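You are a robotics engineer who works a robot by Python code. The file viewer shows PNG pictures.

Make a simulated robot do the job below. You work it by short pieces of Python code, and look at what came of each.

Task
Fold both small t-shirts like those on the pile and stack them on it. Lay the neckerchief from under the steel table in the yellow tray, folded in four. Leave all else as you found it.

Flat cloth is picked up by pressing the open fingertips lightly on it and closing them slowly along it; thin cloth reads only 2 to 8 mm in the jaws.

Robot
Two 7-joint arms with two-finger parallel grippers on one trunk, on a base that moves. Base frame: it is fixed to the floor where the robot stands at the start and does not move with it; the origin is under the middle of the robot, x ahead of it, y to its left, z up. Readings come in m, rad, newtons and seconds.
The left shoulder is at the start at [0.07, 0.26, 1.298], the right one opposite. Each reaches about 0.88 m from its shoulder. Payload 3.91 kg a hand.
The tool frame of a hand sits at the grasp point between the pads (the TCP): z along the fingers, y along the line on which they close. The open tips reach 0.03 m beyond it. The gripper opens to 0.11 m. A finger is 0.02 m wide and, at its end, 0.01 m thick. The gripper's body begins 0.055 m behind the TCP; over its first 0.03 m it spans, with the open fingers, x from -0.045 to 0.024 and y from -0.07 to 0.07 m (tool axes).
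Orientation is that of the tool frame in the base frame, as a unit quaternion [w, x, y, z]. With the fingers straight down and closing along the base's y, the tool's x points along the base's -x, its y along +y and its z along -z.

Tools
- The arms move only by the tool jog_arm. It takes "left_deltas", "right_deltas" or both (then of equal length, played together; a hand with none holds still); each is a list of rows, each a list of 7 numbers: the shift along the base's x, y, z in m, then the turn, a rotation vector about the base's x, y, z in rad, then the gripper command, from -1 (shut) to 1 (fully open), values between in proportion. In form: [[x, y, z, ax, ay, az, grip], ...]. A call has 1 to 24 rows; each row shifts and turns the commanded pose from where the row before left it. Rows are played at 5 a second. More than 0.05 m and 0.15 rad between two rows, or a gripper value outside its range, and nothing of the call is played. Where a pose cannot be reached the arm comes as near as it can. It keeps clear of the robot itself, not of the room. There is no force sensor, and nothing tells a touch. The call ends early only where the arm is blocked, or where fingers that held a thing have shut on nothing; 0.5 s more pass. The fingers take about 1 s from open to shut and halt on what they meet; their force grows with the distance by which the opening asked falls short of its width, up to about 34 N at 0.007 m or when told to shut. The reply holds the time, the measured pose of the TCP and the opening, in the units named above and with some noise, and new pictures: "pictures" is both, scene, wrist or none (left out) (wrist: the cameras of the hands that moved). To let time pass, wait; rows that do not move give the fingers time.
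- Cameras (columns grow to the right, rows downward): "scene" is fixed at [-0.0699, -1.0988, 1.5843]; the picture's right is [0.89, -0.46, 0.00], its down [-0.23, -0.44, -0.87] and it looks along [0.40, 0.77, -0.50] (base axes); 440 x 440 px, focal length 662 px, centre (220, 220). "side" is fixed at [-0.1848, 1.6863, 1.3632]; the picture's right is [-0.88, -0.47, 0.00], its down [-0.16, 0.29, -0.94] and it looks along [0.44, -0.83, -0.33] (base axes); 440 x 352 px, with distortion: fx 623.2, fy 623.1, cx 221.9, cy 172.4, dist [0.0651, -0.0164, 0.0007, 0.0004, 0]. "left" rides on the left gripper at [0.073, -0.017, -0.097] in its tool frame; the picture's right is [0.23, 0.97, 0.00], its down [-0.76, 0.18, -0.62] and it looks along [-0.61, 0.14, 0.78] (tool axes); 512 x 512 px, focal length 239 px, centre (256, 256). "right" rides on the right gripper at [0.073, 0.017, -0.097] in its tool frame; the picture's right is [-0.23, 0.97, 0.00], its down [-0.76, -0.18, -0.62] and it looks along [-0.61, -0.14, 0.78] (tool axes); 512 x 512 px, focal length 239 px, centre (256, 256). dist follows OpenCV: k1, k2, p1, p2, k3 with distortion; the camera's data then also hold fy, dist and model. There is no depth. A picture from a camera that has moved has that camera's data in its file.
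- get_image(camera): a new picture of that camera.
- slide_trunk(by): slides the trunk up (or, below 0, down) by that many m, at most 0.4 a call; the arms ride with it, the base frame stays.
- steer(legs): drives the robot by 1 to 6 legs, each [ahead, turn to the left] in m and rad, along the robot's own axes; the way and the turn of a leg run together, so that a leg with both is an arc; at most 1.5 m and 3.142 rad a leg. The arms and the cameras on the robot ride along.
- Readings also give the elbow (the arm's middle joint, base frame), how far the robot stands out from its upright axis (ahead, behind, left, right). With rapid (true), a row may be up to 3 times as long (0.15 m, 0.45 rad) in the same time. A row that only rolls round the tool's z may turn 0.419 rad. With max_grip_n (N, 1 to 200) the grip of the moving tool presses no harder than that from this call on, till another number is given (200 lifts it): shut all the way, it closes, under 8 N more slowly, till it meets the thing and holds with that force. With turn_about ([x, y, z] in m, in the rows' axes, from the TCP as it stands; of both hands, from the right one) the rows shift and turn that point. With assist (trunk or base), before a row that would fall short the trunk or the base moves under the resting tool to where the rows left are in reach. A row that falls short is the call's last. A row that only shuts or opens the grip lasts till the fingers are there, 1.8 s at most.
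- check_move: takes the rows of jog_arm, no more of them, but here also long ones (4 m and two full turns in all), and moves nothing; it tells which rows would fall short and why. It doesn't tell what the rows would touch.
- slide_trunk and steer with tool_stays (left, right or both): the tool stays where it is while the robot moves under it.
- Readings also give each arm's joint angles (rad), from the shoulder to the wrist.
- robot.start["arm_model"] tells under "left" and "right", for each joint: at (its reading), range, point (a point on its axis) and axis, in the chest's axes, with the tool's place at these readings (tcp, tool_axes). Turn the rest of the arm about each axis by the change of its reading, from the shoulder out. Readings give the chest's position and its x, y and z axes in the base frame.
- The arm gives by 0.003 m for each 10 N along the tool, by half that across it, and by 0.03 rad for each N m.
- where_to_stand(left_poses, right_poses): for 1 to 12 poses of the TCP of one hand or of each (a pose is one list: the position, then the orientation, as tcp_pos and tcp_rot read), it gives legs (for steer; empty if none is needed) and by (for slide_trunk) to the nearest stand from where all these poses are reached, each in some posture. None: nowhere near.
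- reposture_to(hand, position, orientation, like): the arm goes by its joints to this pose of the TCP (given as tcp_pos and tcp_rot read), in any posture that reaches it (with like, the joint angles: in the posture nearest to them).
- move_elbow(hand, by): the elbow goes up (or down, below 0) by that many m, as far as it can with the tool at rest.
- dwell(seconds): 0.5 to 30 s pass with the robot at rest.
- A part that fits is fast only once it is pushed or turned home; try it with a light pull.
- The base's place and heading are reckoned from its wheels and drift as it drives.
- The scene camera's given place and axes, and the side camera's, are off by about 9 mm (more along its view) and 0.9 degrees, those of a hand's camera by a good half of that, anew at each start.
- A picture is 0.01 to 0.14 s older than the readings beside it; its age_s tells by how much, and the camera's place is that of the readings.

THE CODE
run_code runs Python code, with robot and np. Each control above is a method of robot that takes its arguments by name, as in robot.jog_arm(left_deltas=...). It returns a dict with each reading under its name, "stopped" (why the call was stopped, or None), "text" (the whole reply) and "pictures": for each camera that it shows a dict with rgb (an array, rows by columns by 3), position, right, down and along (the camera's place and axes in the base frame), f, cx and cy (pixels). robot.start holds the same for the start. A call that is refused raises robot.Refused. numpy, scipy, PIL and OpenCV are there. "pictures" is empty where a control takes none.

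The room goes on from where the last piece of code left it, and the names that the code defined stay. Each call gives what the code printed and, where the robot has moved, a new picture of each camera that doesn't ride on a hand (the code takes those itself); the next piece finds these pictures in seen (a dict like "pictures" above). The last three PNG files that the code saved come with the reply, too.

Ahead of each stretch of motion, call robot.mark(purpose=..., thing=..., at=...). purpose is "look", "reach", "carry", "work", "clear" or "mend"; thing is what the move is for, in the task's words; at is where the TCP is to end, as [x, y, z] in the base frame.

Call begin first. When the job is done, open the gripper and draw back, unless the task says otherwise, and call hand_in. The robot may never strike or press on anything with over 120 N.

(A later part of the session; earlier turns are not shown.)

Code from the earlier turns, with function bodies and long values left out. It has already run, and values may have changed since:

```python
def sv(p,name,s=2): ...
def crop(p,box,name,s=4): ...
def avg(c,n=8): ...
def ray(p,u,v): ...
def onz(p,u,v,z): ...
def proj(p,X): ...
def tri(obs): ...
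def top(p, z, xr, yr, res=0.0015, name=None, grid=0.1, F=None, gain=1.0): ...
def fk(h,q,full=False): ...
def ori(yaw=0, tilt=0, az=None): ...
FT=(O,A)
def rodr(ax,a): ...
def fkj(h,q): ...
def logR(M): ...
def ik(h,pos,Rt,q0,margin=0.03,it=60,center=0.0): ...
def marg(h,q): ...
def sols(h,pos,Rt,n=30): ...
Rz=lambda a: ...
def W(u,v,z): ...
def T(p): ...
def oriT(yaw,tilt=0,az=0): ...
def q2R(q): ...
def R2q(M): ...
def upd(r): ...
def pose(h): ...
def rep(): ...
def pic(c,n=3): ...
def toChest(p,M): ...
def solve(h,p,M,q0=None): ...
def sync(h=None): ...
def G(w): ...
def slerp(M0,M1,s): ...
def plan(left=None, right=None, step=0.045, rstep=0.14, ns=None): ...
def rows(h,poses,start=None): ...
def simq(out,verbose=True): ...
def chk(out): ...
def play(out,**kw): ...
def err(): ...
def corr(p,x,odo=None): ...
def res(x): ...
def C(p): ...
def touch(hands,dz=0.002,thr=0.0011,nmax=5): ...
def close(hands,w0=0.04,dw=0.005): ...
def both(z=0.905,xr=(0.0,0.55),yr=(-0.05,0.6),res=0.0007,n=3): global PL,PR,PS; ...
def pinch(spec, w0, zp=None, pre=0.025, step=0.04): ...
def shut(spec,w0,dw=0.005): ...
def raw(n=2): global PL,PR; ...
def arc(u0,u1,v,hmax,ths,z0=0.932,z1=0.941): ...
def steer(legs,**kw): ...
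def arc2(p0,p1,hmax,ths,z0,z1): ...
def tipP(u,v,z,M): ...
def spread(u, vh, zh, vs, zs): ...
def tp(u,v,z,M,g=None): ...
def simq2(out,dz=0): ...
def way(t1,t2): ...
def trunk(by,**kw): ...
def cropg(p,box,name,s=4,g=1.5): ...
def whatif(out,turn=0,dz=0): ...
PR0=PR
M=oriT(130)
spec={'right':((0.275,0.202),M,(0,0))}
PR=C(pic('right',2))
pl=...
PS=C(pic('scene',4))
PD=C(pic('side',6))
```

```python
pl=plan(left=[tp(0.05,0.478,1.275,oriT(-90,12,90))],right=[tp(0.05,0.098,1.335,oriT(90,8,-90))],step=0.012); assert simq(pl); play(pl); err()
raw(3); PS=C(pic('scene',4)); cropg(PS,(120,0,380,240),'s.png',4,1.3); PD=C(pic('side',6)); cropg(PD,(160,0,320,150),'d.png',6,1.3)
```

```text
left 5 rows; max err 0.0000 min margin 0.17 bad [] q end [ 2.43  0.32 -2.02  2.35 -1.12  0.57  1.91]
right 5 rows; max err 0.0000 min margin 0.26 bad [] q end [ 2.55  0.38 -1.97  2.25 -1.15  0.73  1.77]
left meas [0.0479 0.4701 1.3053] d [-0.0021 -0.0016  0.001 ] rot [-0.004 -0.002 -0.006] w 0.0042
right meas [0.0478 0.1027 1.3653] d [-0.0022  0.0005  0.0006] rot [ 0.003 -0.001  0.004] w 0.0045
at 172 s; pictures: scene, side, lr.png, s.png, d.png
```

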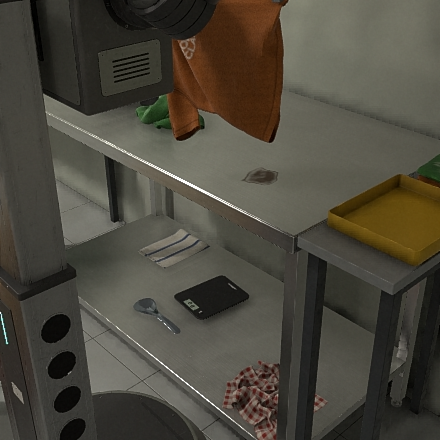

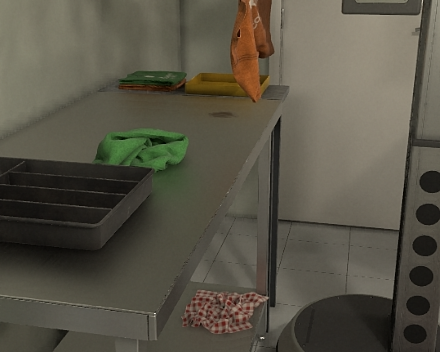

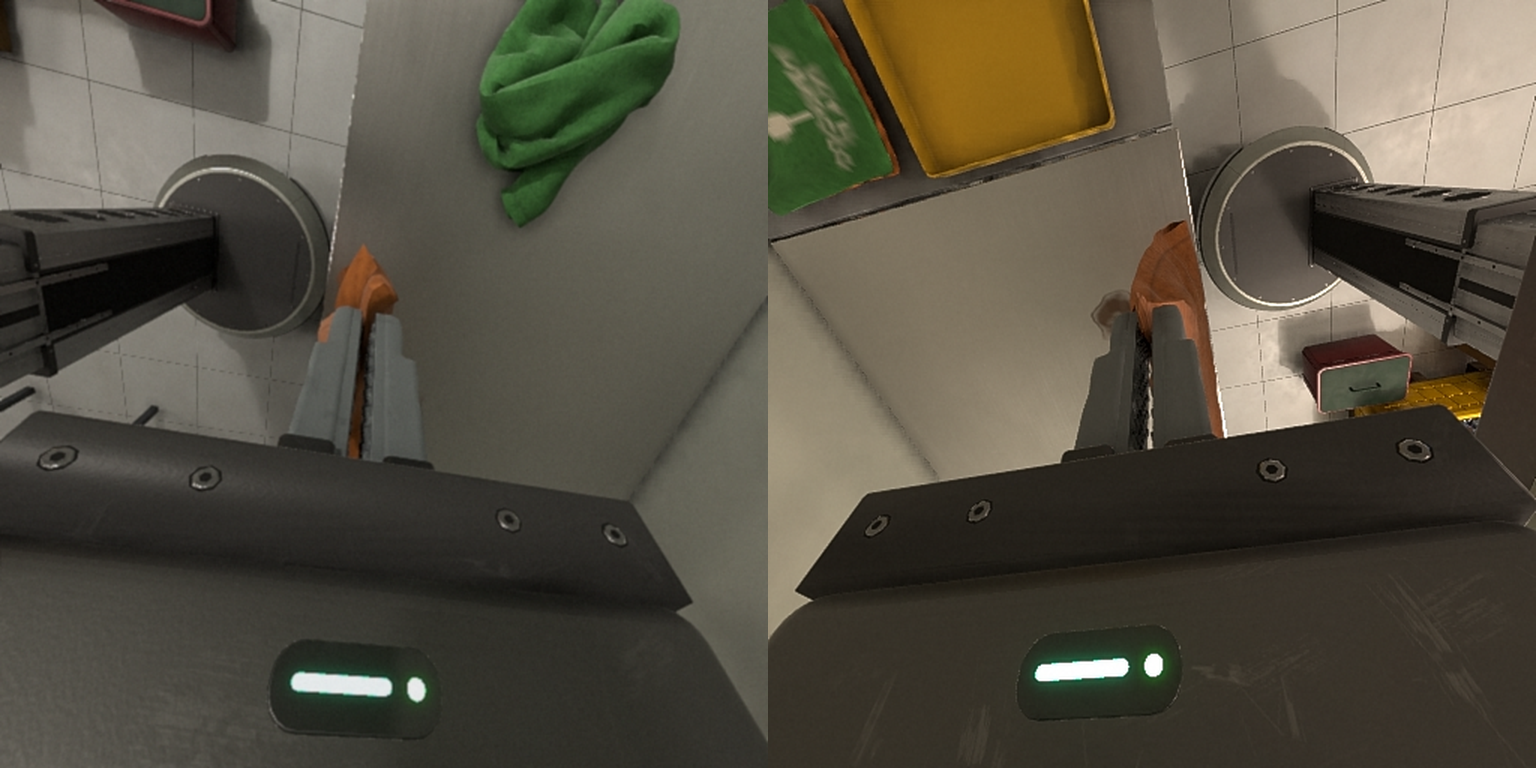

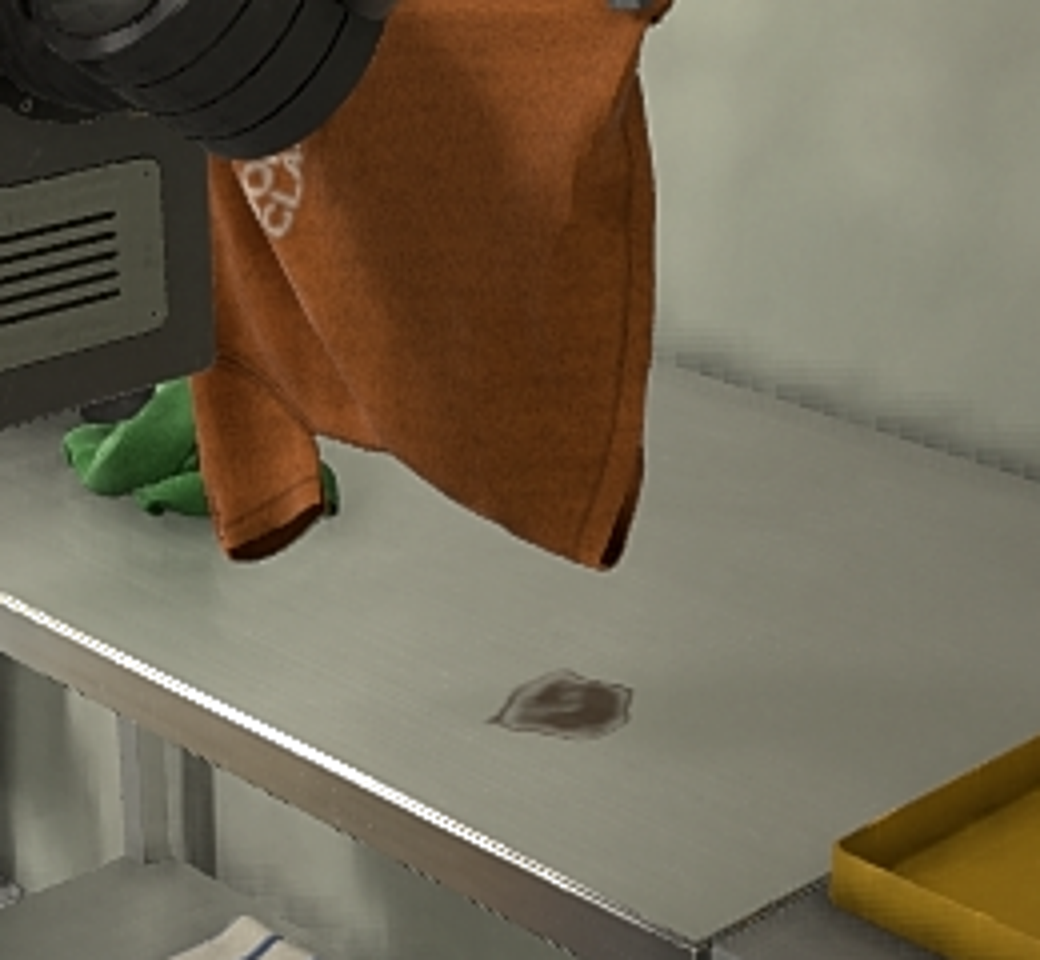

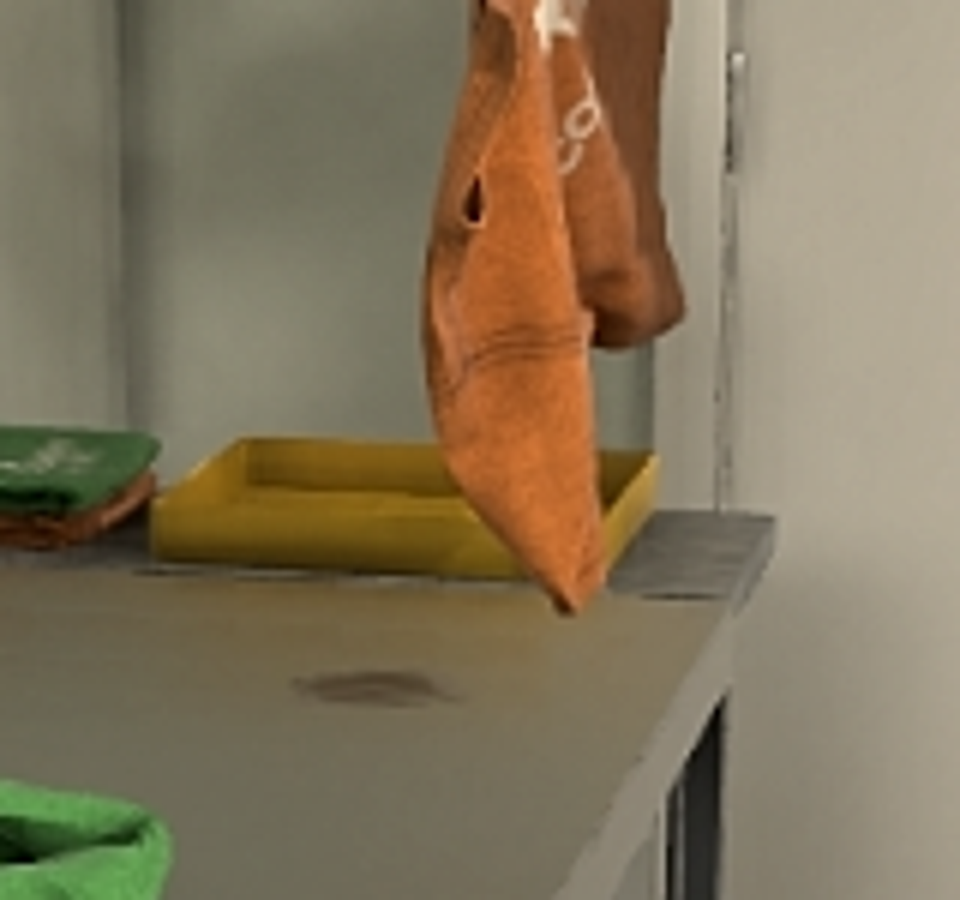

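```python
pl=plan(left=[tp(-0.01,0.488,1.26,oriT(-90,26,90))],right=[tp(-0.01,0.095,1.32,oriT(90,5,-90))],step=0.012); assert simq(pl); play(pl); err()
PS=C(pic('scene',4)); cropg(PS,(120,0,380,240),'s.png',4,1.3); PD=C(pic('side',6)); cropg(PD,(160,0,320,150),'d.png',6,1.3)
```

```text
left 6 rows; max err 0.0002 min margin 0.02 bad [] q end [ 2.53  0.05 -2.08  2.49 -0.97  0.6   2.18]
right 6 rows; max err 0.0000 min margin 0.03 bad [] q end [ 2.52  0.48 -1.81  2.48 -1.09  0.71  2.02]
left meas [-0.0114  0.4726  1.2876] d [-0.0014 -0.0023  0.0006] rot [-0.004 -0.003 -0.006] w 0.0042
right meas [-0.0115  0.0988  1.3505] d [-0.0015  0.0012  0.0006] rot [0.003 0.002 0.003] w 0.0045
at 174 s; pictures: scene, side, s.png, d.png
```

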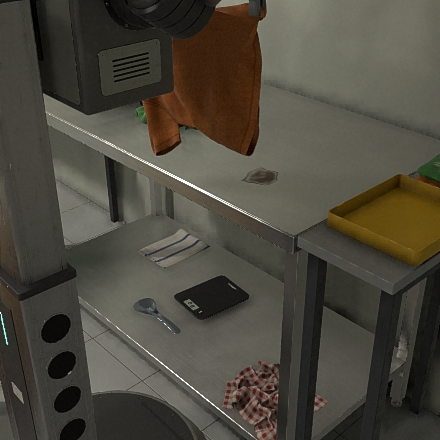

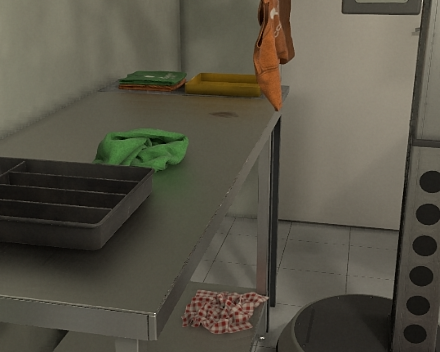

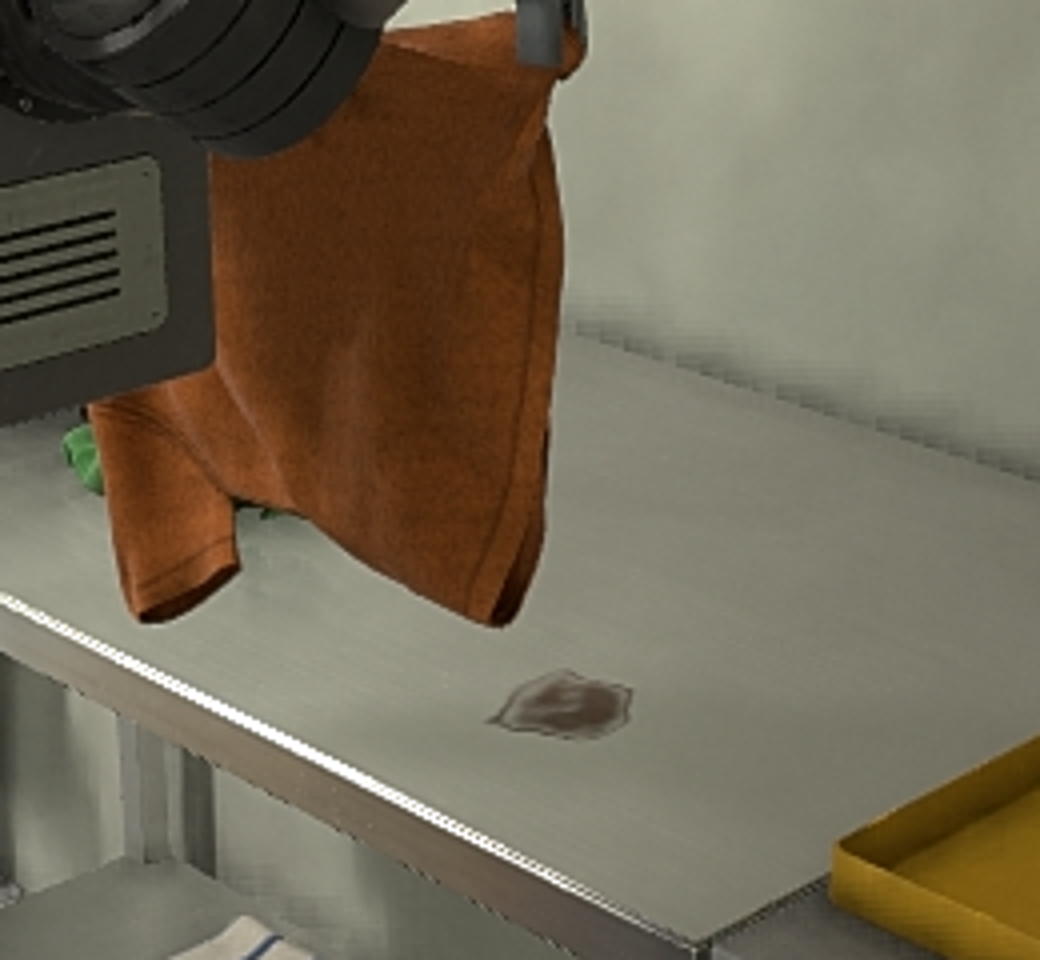

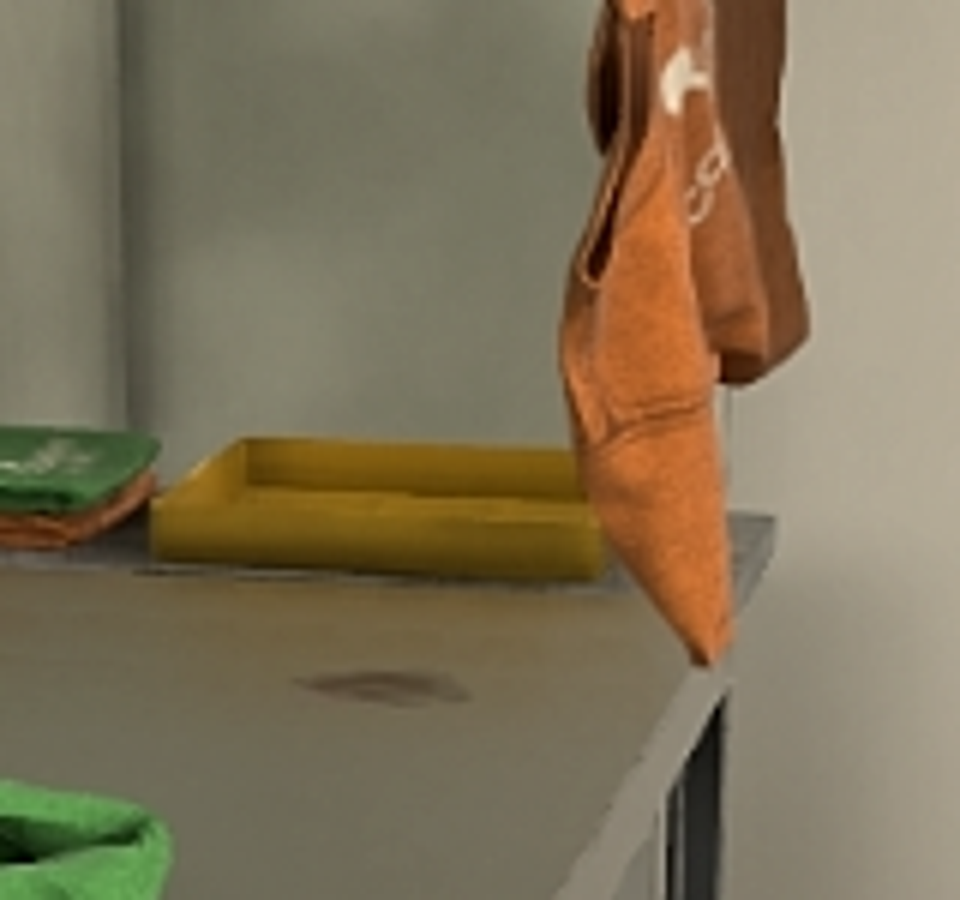

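```python
def ori2(yaw,tu,tv):
    t=np.hypot(tu,tv); return oriT(yaw,t,np.degrees(np.arctan2(tv,tu)))
robot.mark(purpose='work',thing='orange t-shirt',at=W(0.42,0.095,0.94).tolist())
Lw=[(0.01,1.225,0),(0.08,1.18,0),(0.22,1.05,4),(0.325,0.945,12),(0.355,0.914,15)]
Rw=[(0.02,1.29,0),(0.10,1.245,0),(0.26,1.105,8),(0.385,0.98,22),(0.427,0.914,28)]
pl=plan(left=[tp(u,0.485,z,ori2(-90,t,22)) for u,z,t in Lw],right=[tp(u,0.096,z,ori2(90,t,-2)) for u,z,t in Rw],step=0.028); 
assert simq(pl); chk(pl); play(pl); err()
both(z=0.905,xr=(-0.05,0.55))
```

```text
left 24 rows; max err 0.0000 min margin 0.02 bad [] q end [ 1.25 -0.03 -1.8   0.56 -1.2  -0.45  0.64]
right 24 rows; max err 0.0000 min margin 0.05 bad [] q end [ 1.18  0.16 -1.56  0.66 -0.77 -0.41  0.31]
check: every row is in reach
left meas [0.3453 0.4698 0.9411] d [-0.0022 -0.0041  0.0003] rot [-0.001 -0.002 -0.   ] w 0.0042
right meas [0.4099 0.0988 0.9419] d [-0.003   0.0018  0.0014] rot [0.001 0.006 0.003] w 0.0045
at 180 s; pictures: scene, side, l.png, r.png, s.png
```

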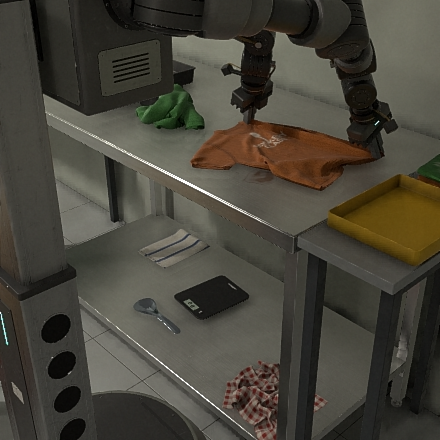

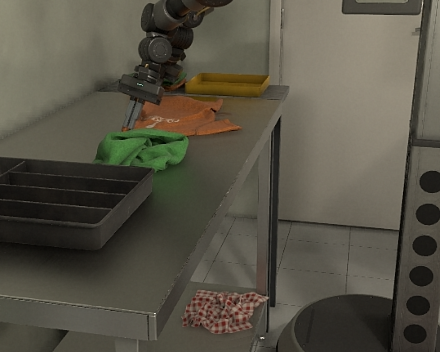

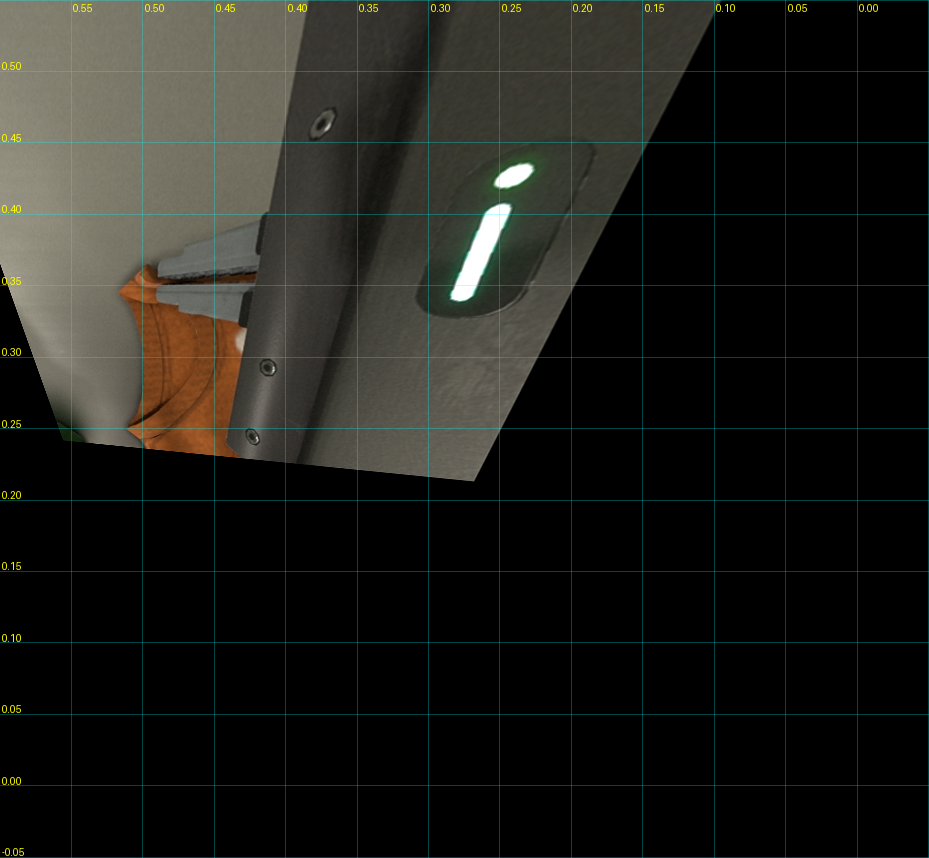

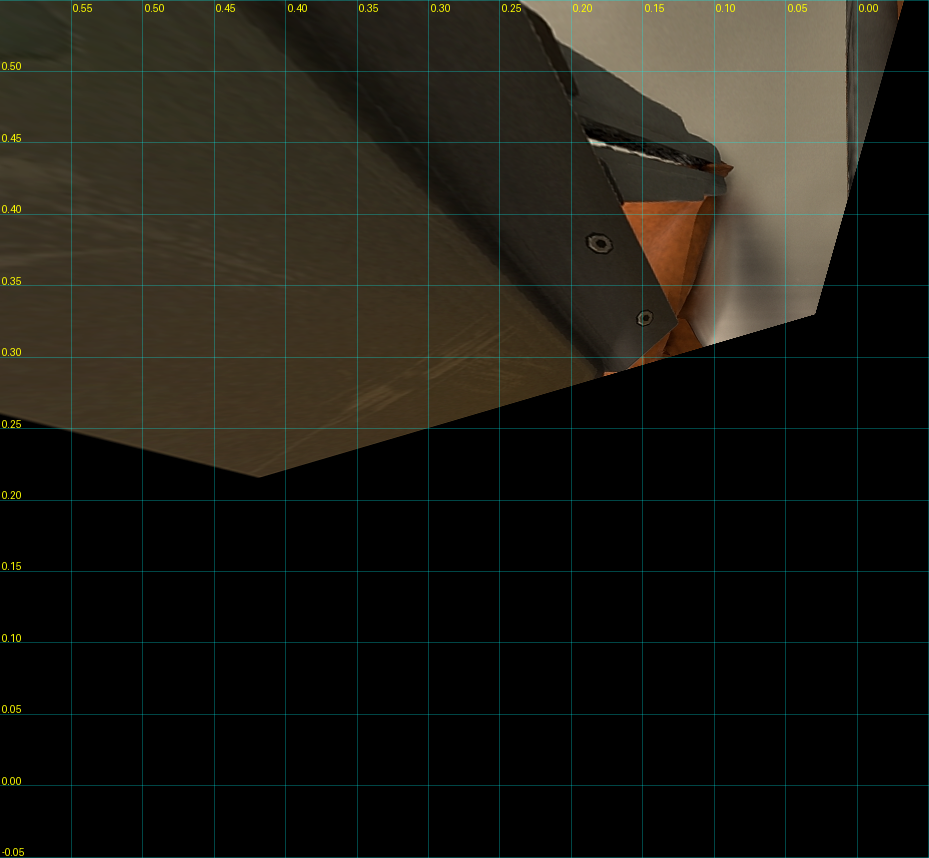

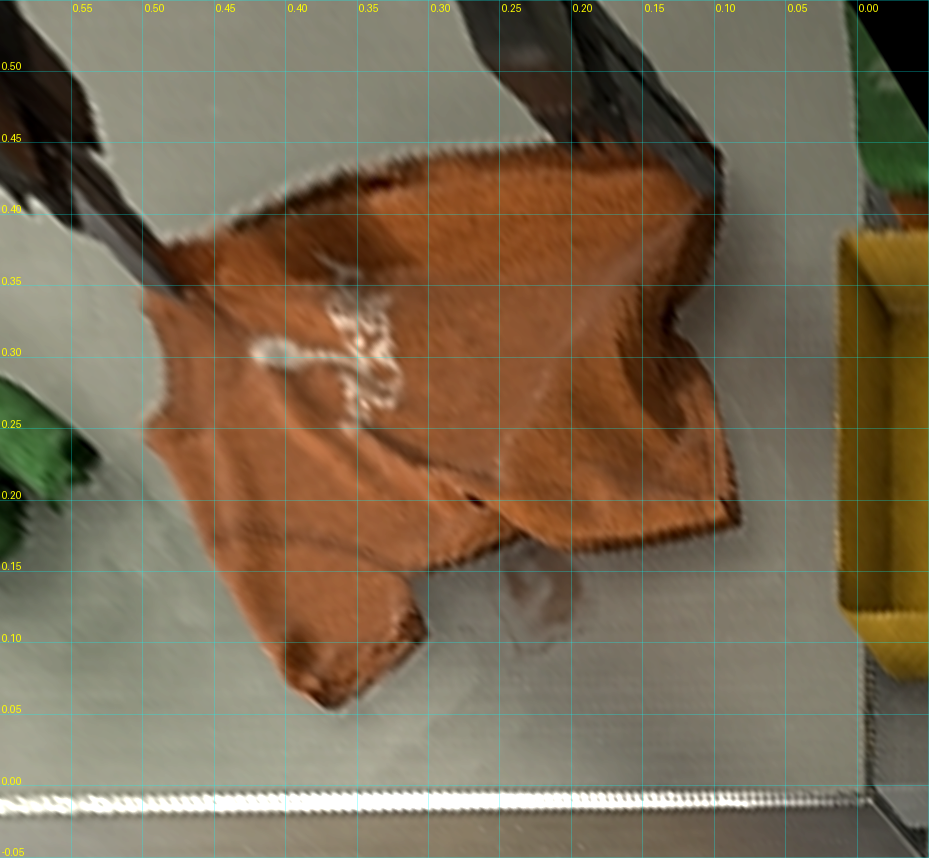

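```python
robot.mark(purpose='reach',thing='hem of the orange t-shirt',at=W(0.33,0.1,1.07).tolist())
pl=plan(right=[tp(0.43,0.10,0.914,ori2(90,28,-2),G(0.03)),(None,None,None),tp(0.41,0.095,0.96,ori2(90,24,0)),tp(0.30,0.10,1.05,ori2(90,3,0),G(0.1))],
        left=[tp(0.355,0.482,0.914,ori2(-90,15,22)),None,None,None],ns=[3,1,2,0]); assert simq(pl); play(pl)
PR=C(pic('right',4)); top(PR,0.907,(0.0,0.55),(-0.0,0.55),res=0.00055,F=FT,grid=0.05,name='a.png',gain=1.3); sv(PR,'r.png'); PS=C(pic('scene',4)); cropg(PS,(180,100,400,210),'s.png',5,1.3)
```

```text
left 10 rows; max err 0.0000 min margin 0.26 bad [] q end [ 0.94  0.07 -0.8   0.74 -0.97 -1.34 -0.08]
right 10 rows; max err 0.0000 min margin 0.26 bad [] q end [ 1.68  0.26 -2.05  1.26 -1.14  0.19  1.02]
at 183 s; pictures: scene, side, a.png, r.png, s.png
```

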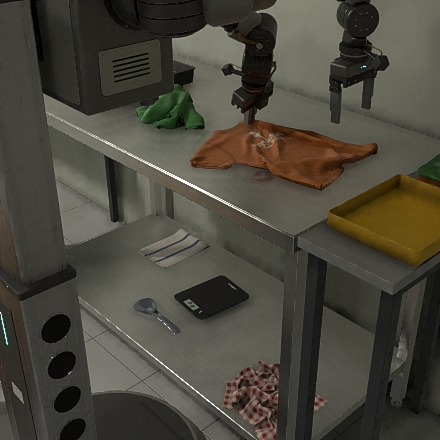

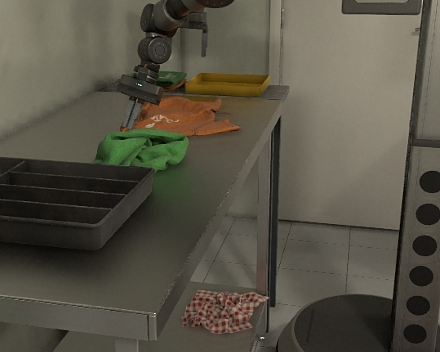

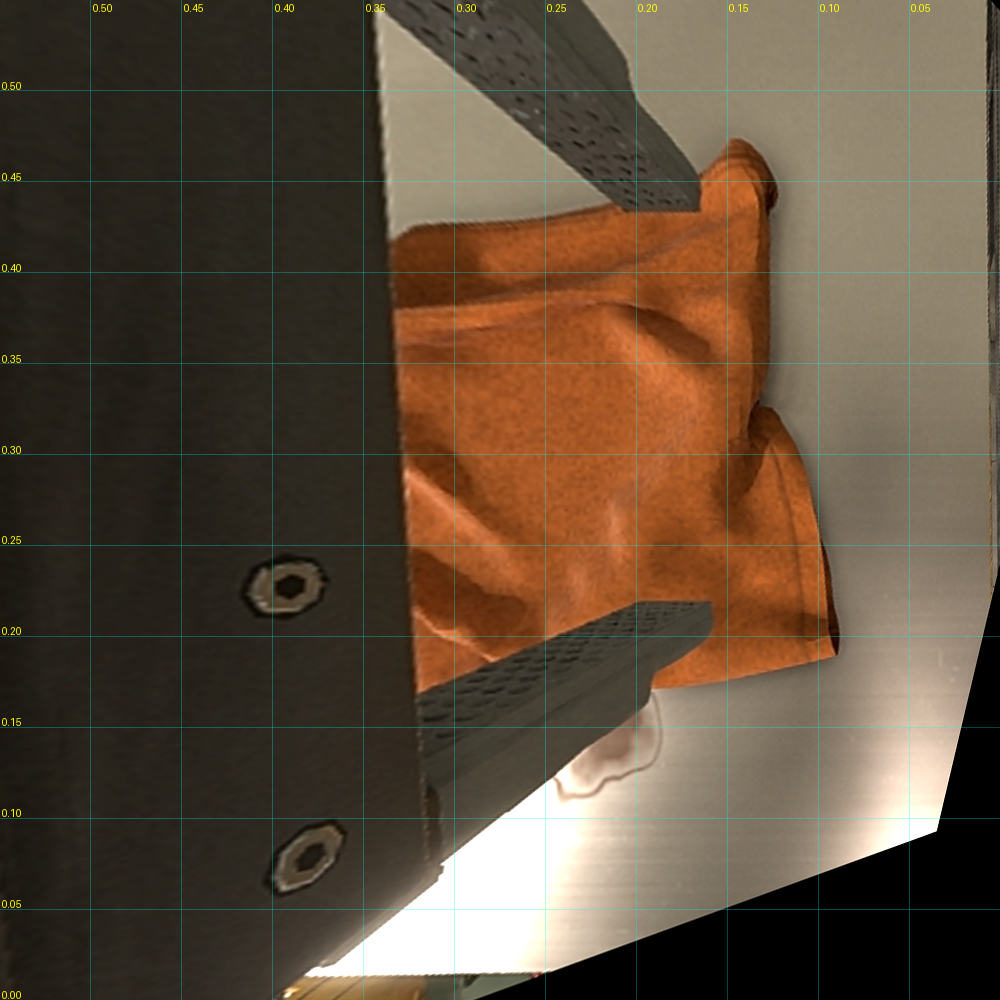

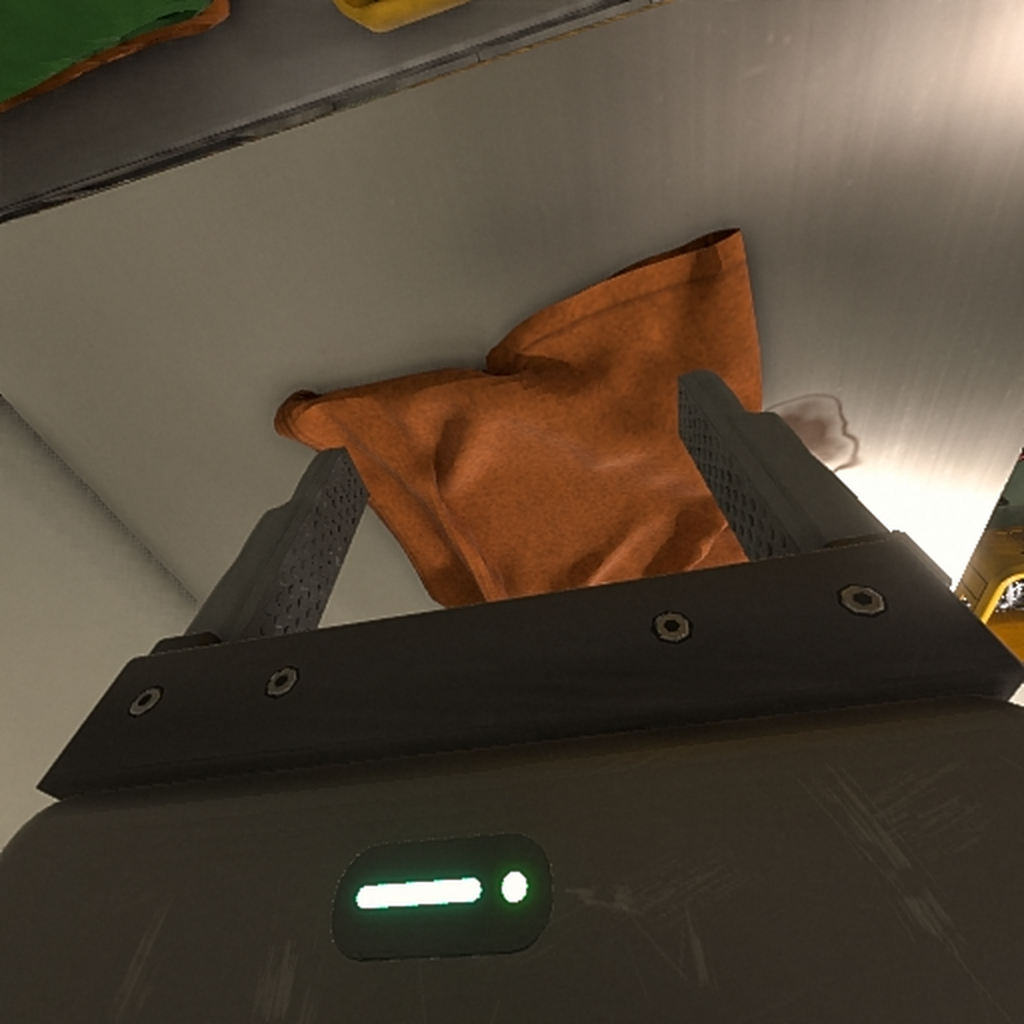

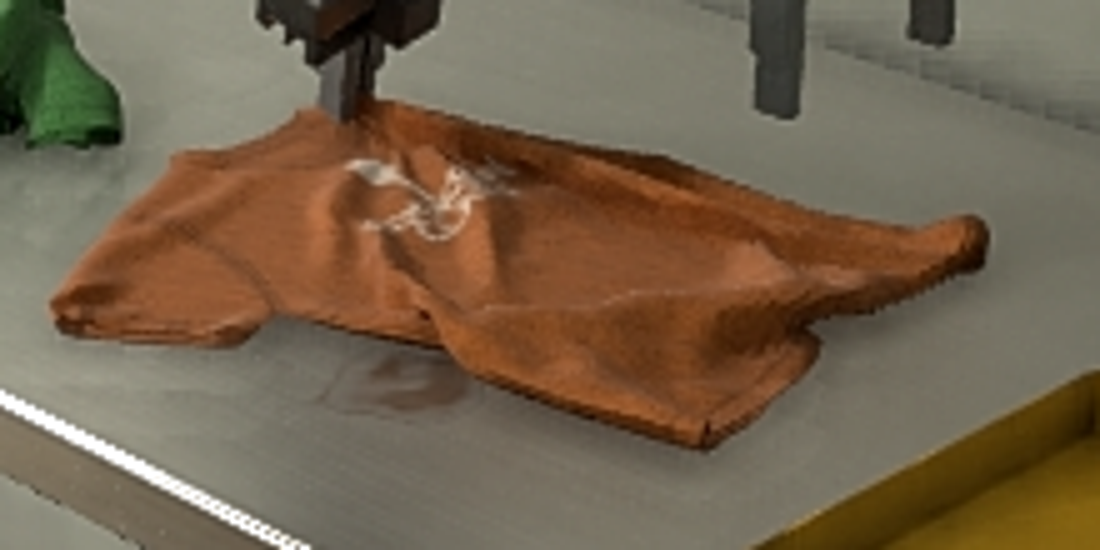

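```python
robot.mark(purpose='reach',thing='orange t-shirt',at=W(0.22,0.47,0.93).tolist())
pl=plan(left=[tp(0.36,0.482,0.914,ori2(-90,15,22),G(0.03)),(None,None,None),tp(0.355,0.47,0.96,ori2(-90,13,18)),tp(0.22,0.46,1.03,ori2(-90,0,0),G(0.09))],
        right=[None,None,tp(0.28,0.10,1.03,ori2(90,1,0)),tp(0.26,0.09,0.99,ori2(90,0,5),G(0.08))],ns=[3,1,2,0]); assert simq(pl); play(pl)
PR=C(pic('right',4));PL=C(pic('left',4)); top(PR,0.905,(0.12,0.42),(0.03,0.33),res=0.0003,F=FT,grid=0.02,name='a.png',gain=1.4); top(PL,0.905,(0.0,0.45),(0.2,0.6),res=0.00045,F=FT,grid=0.05,name='b.png',gain=1.4); sv(PR,'r.png')
```

```text
left 10 rows; max err 0.0000 min margin 0.09 bad [] q end [ 1.69  0.35 -2.08  1.63 -1.1   0.09  1.29]
right 10 rows; max err 0.0000 min margin 0.34 bad [] q end [ 1.55  0.37 -2.    1.36 -1.07  0.12  1.  ]
at 186 s; pictures: scene, side, a.png, b.png, r.png
```

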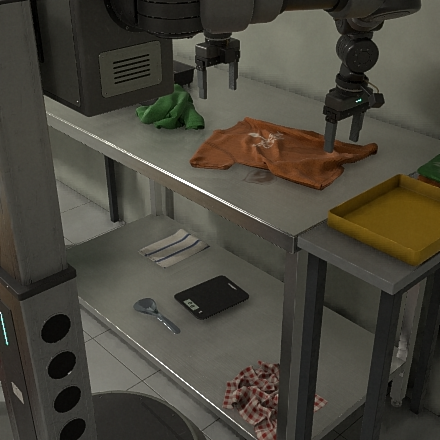

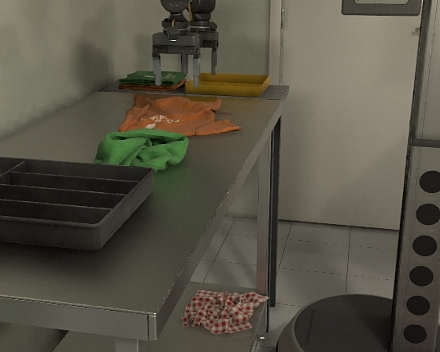

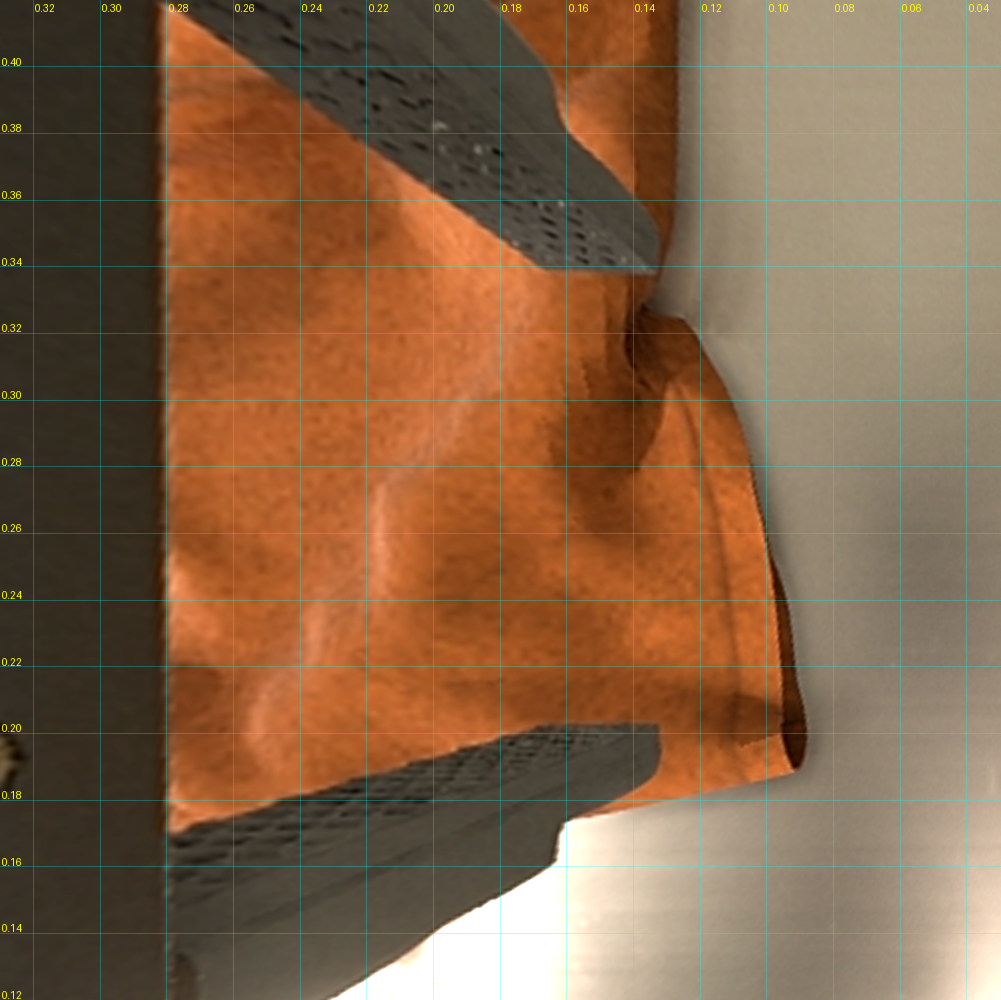

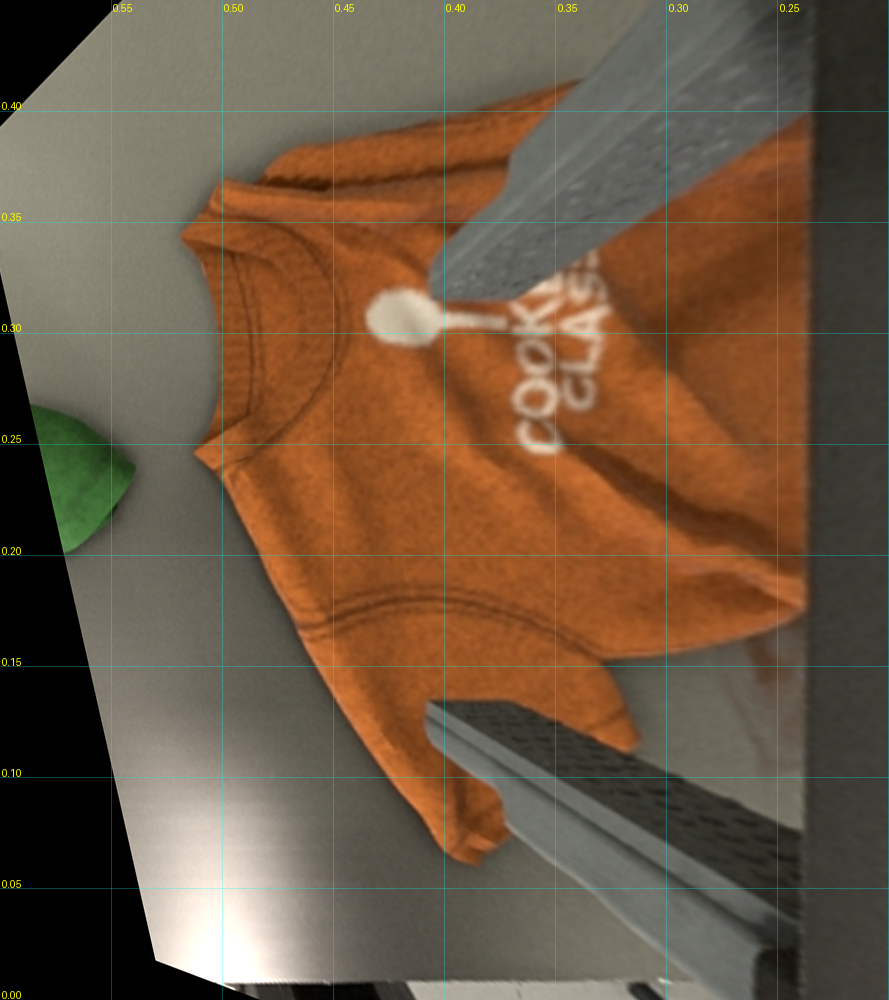

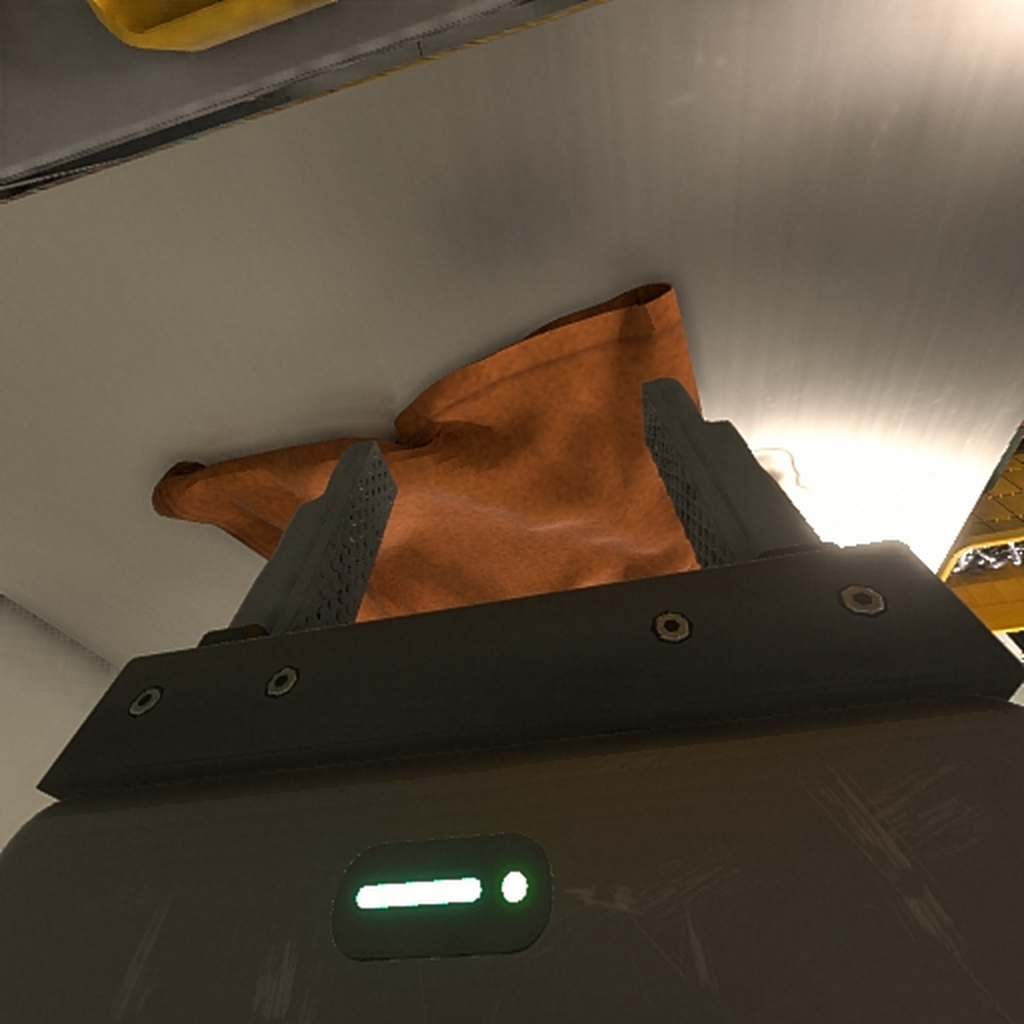

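```python
spec={'left':((0.219,0.472),oriT(-80),(0,0)),'right':((0.265,0.120),oriT(100),(0,0))}
pinch(spec,0.04); raw()
robot.mark(purpose='work',thing='orange t-shirt',at=W(0.18,0.09,0.94).tolist())
shut(spec,0.04); raw()
```

```text
left 7 rows; max err 0.0000 min margin 0.36 bad [] q end [ 1.36  0.35 -1.96  1.38 -1.08 -0.11  1.23]
right 7 rows; max err 0.0000 min margin 0.37 bad [] q end [ 1.35  0.19 -1.95  1.05 -1.1   0.01  0.71]
left meas [0.2186 0.4708 0.9322] d [-0.0004 -0.0012  0.002 ] rot [-0.002 -0.003  0.001] w 0.0403
right meas [0.2635 0.121  0.9324] d [-0.0015  0.001   0.0022] rot [ 0.002 -0.001 -0.   ] w 0.0403
left meas [0.2183 0.4704 0.9323] d [-0.0007 -0.0016  0.0021] rot [-0.005 -0.004 -0.005] w 0.0045
right meas [0.2634 0.121  0.9326] d [-0.0016  0.001   0.0024] rot [0.001 0.002 0.003] w 0.005
at 196 s; pictures: scene, side, lr.png
```

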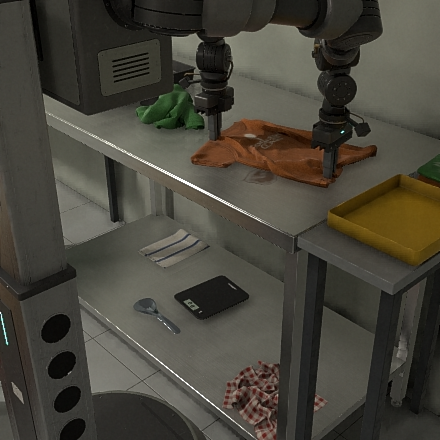

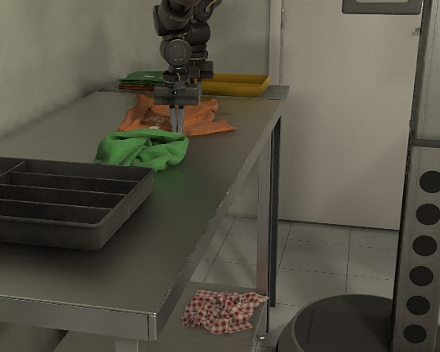

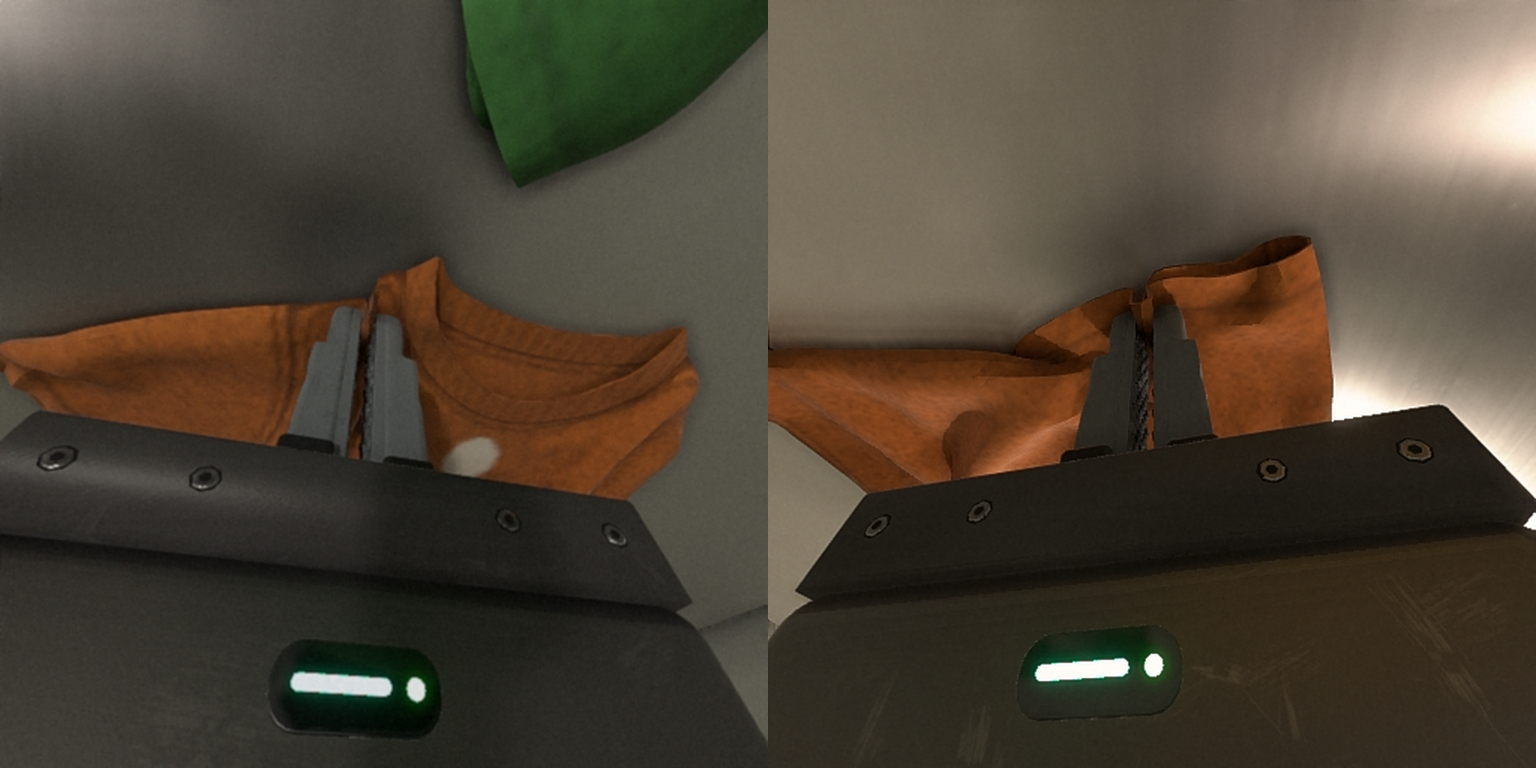

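```python
pl=plan(left=[tp(0.225,0.475,0.94,oriT(-84)),tp(0.28,0.479,1.10,ori2(-90,0,0)),tp(0.38,0.48,1.275,ori2(-90,18,0))],
        right=[tp(0.262,0.11,0.94,oriT(96)),tp(0.285,0.092,1.10,ori2(90,0,0)),tp(0.38,0.09,1.275,ori2(90,18,0))],step=[0.015,0.03,0.03]); assert simq(pl); play(pl); err()
raw(3); PS=C(pic('scene',4)); cropg(PS,(200,0,440,200),'s.png',4,1.3); PD=C(pic('side',6)); cropg(PD,(80,0,240,150),'d.png',6,1.3)
```

```text
left 16 rows; max err 0.0000 min margin 0.33 bad [] q end [ 2.09  0.25 -2.15  1.22 -1.14  0.36  1.01]
right 16 rows; max err 0.0000 min margin 0.33 bad [] q end [ 2.08  0.21 -2.14  1.17 -1.14  0.38  0.97]
left meas [0.3701 0.4788 1.3035] d [-0.0006 -0.0012 -0.    ] rot [ 0.001 -0.002 -0.002] w 0.0042
right meas [0.3695 0.0896 1.3045] d [-0.0012 -0.0004  0.001 ] rot [ 0.     0.001 -0.002] w 0.0048
at 201 s; pictures: scene, side, lr.png, s.png, d.png
```

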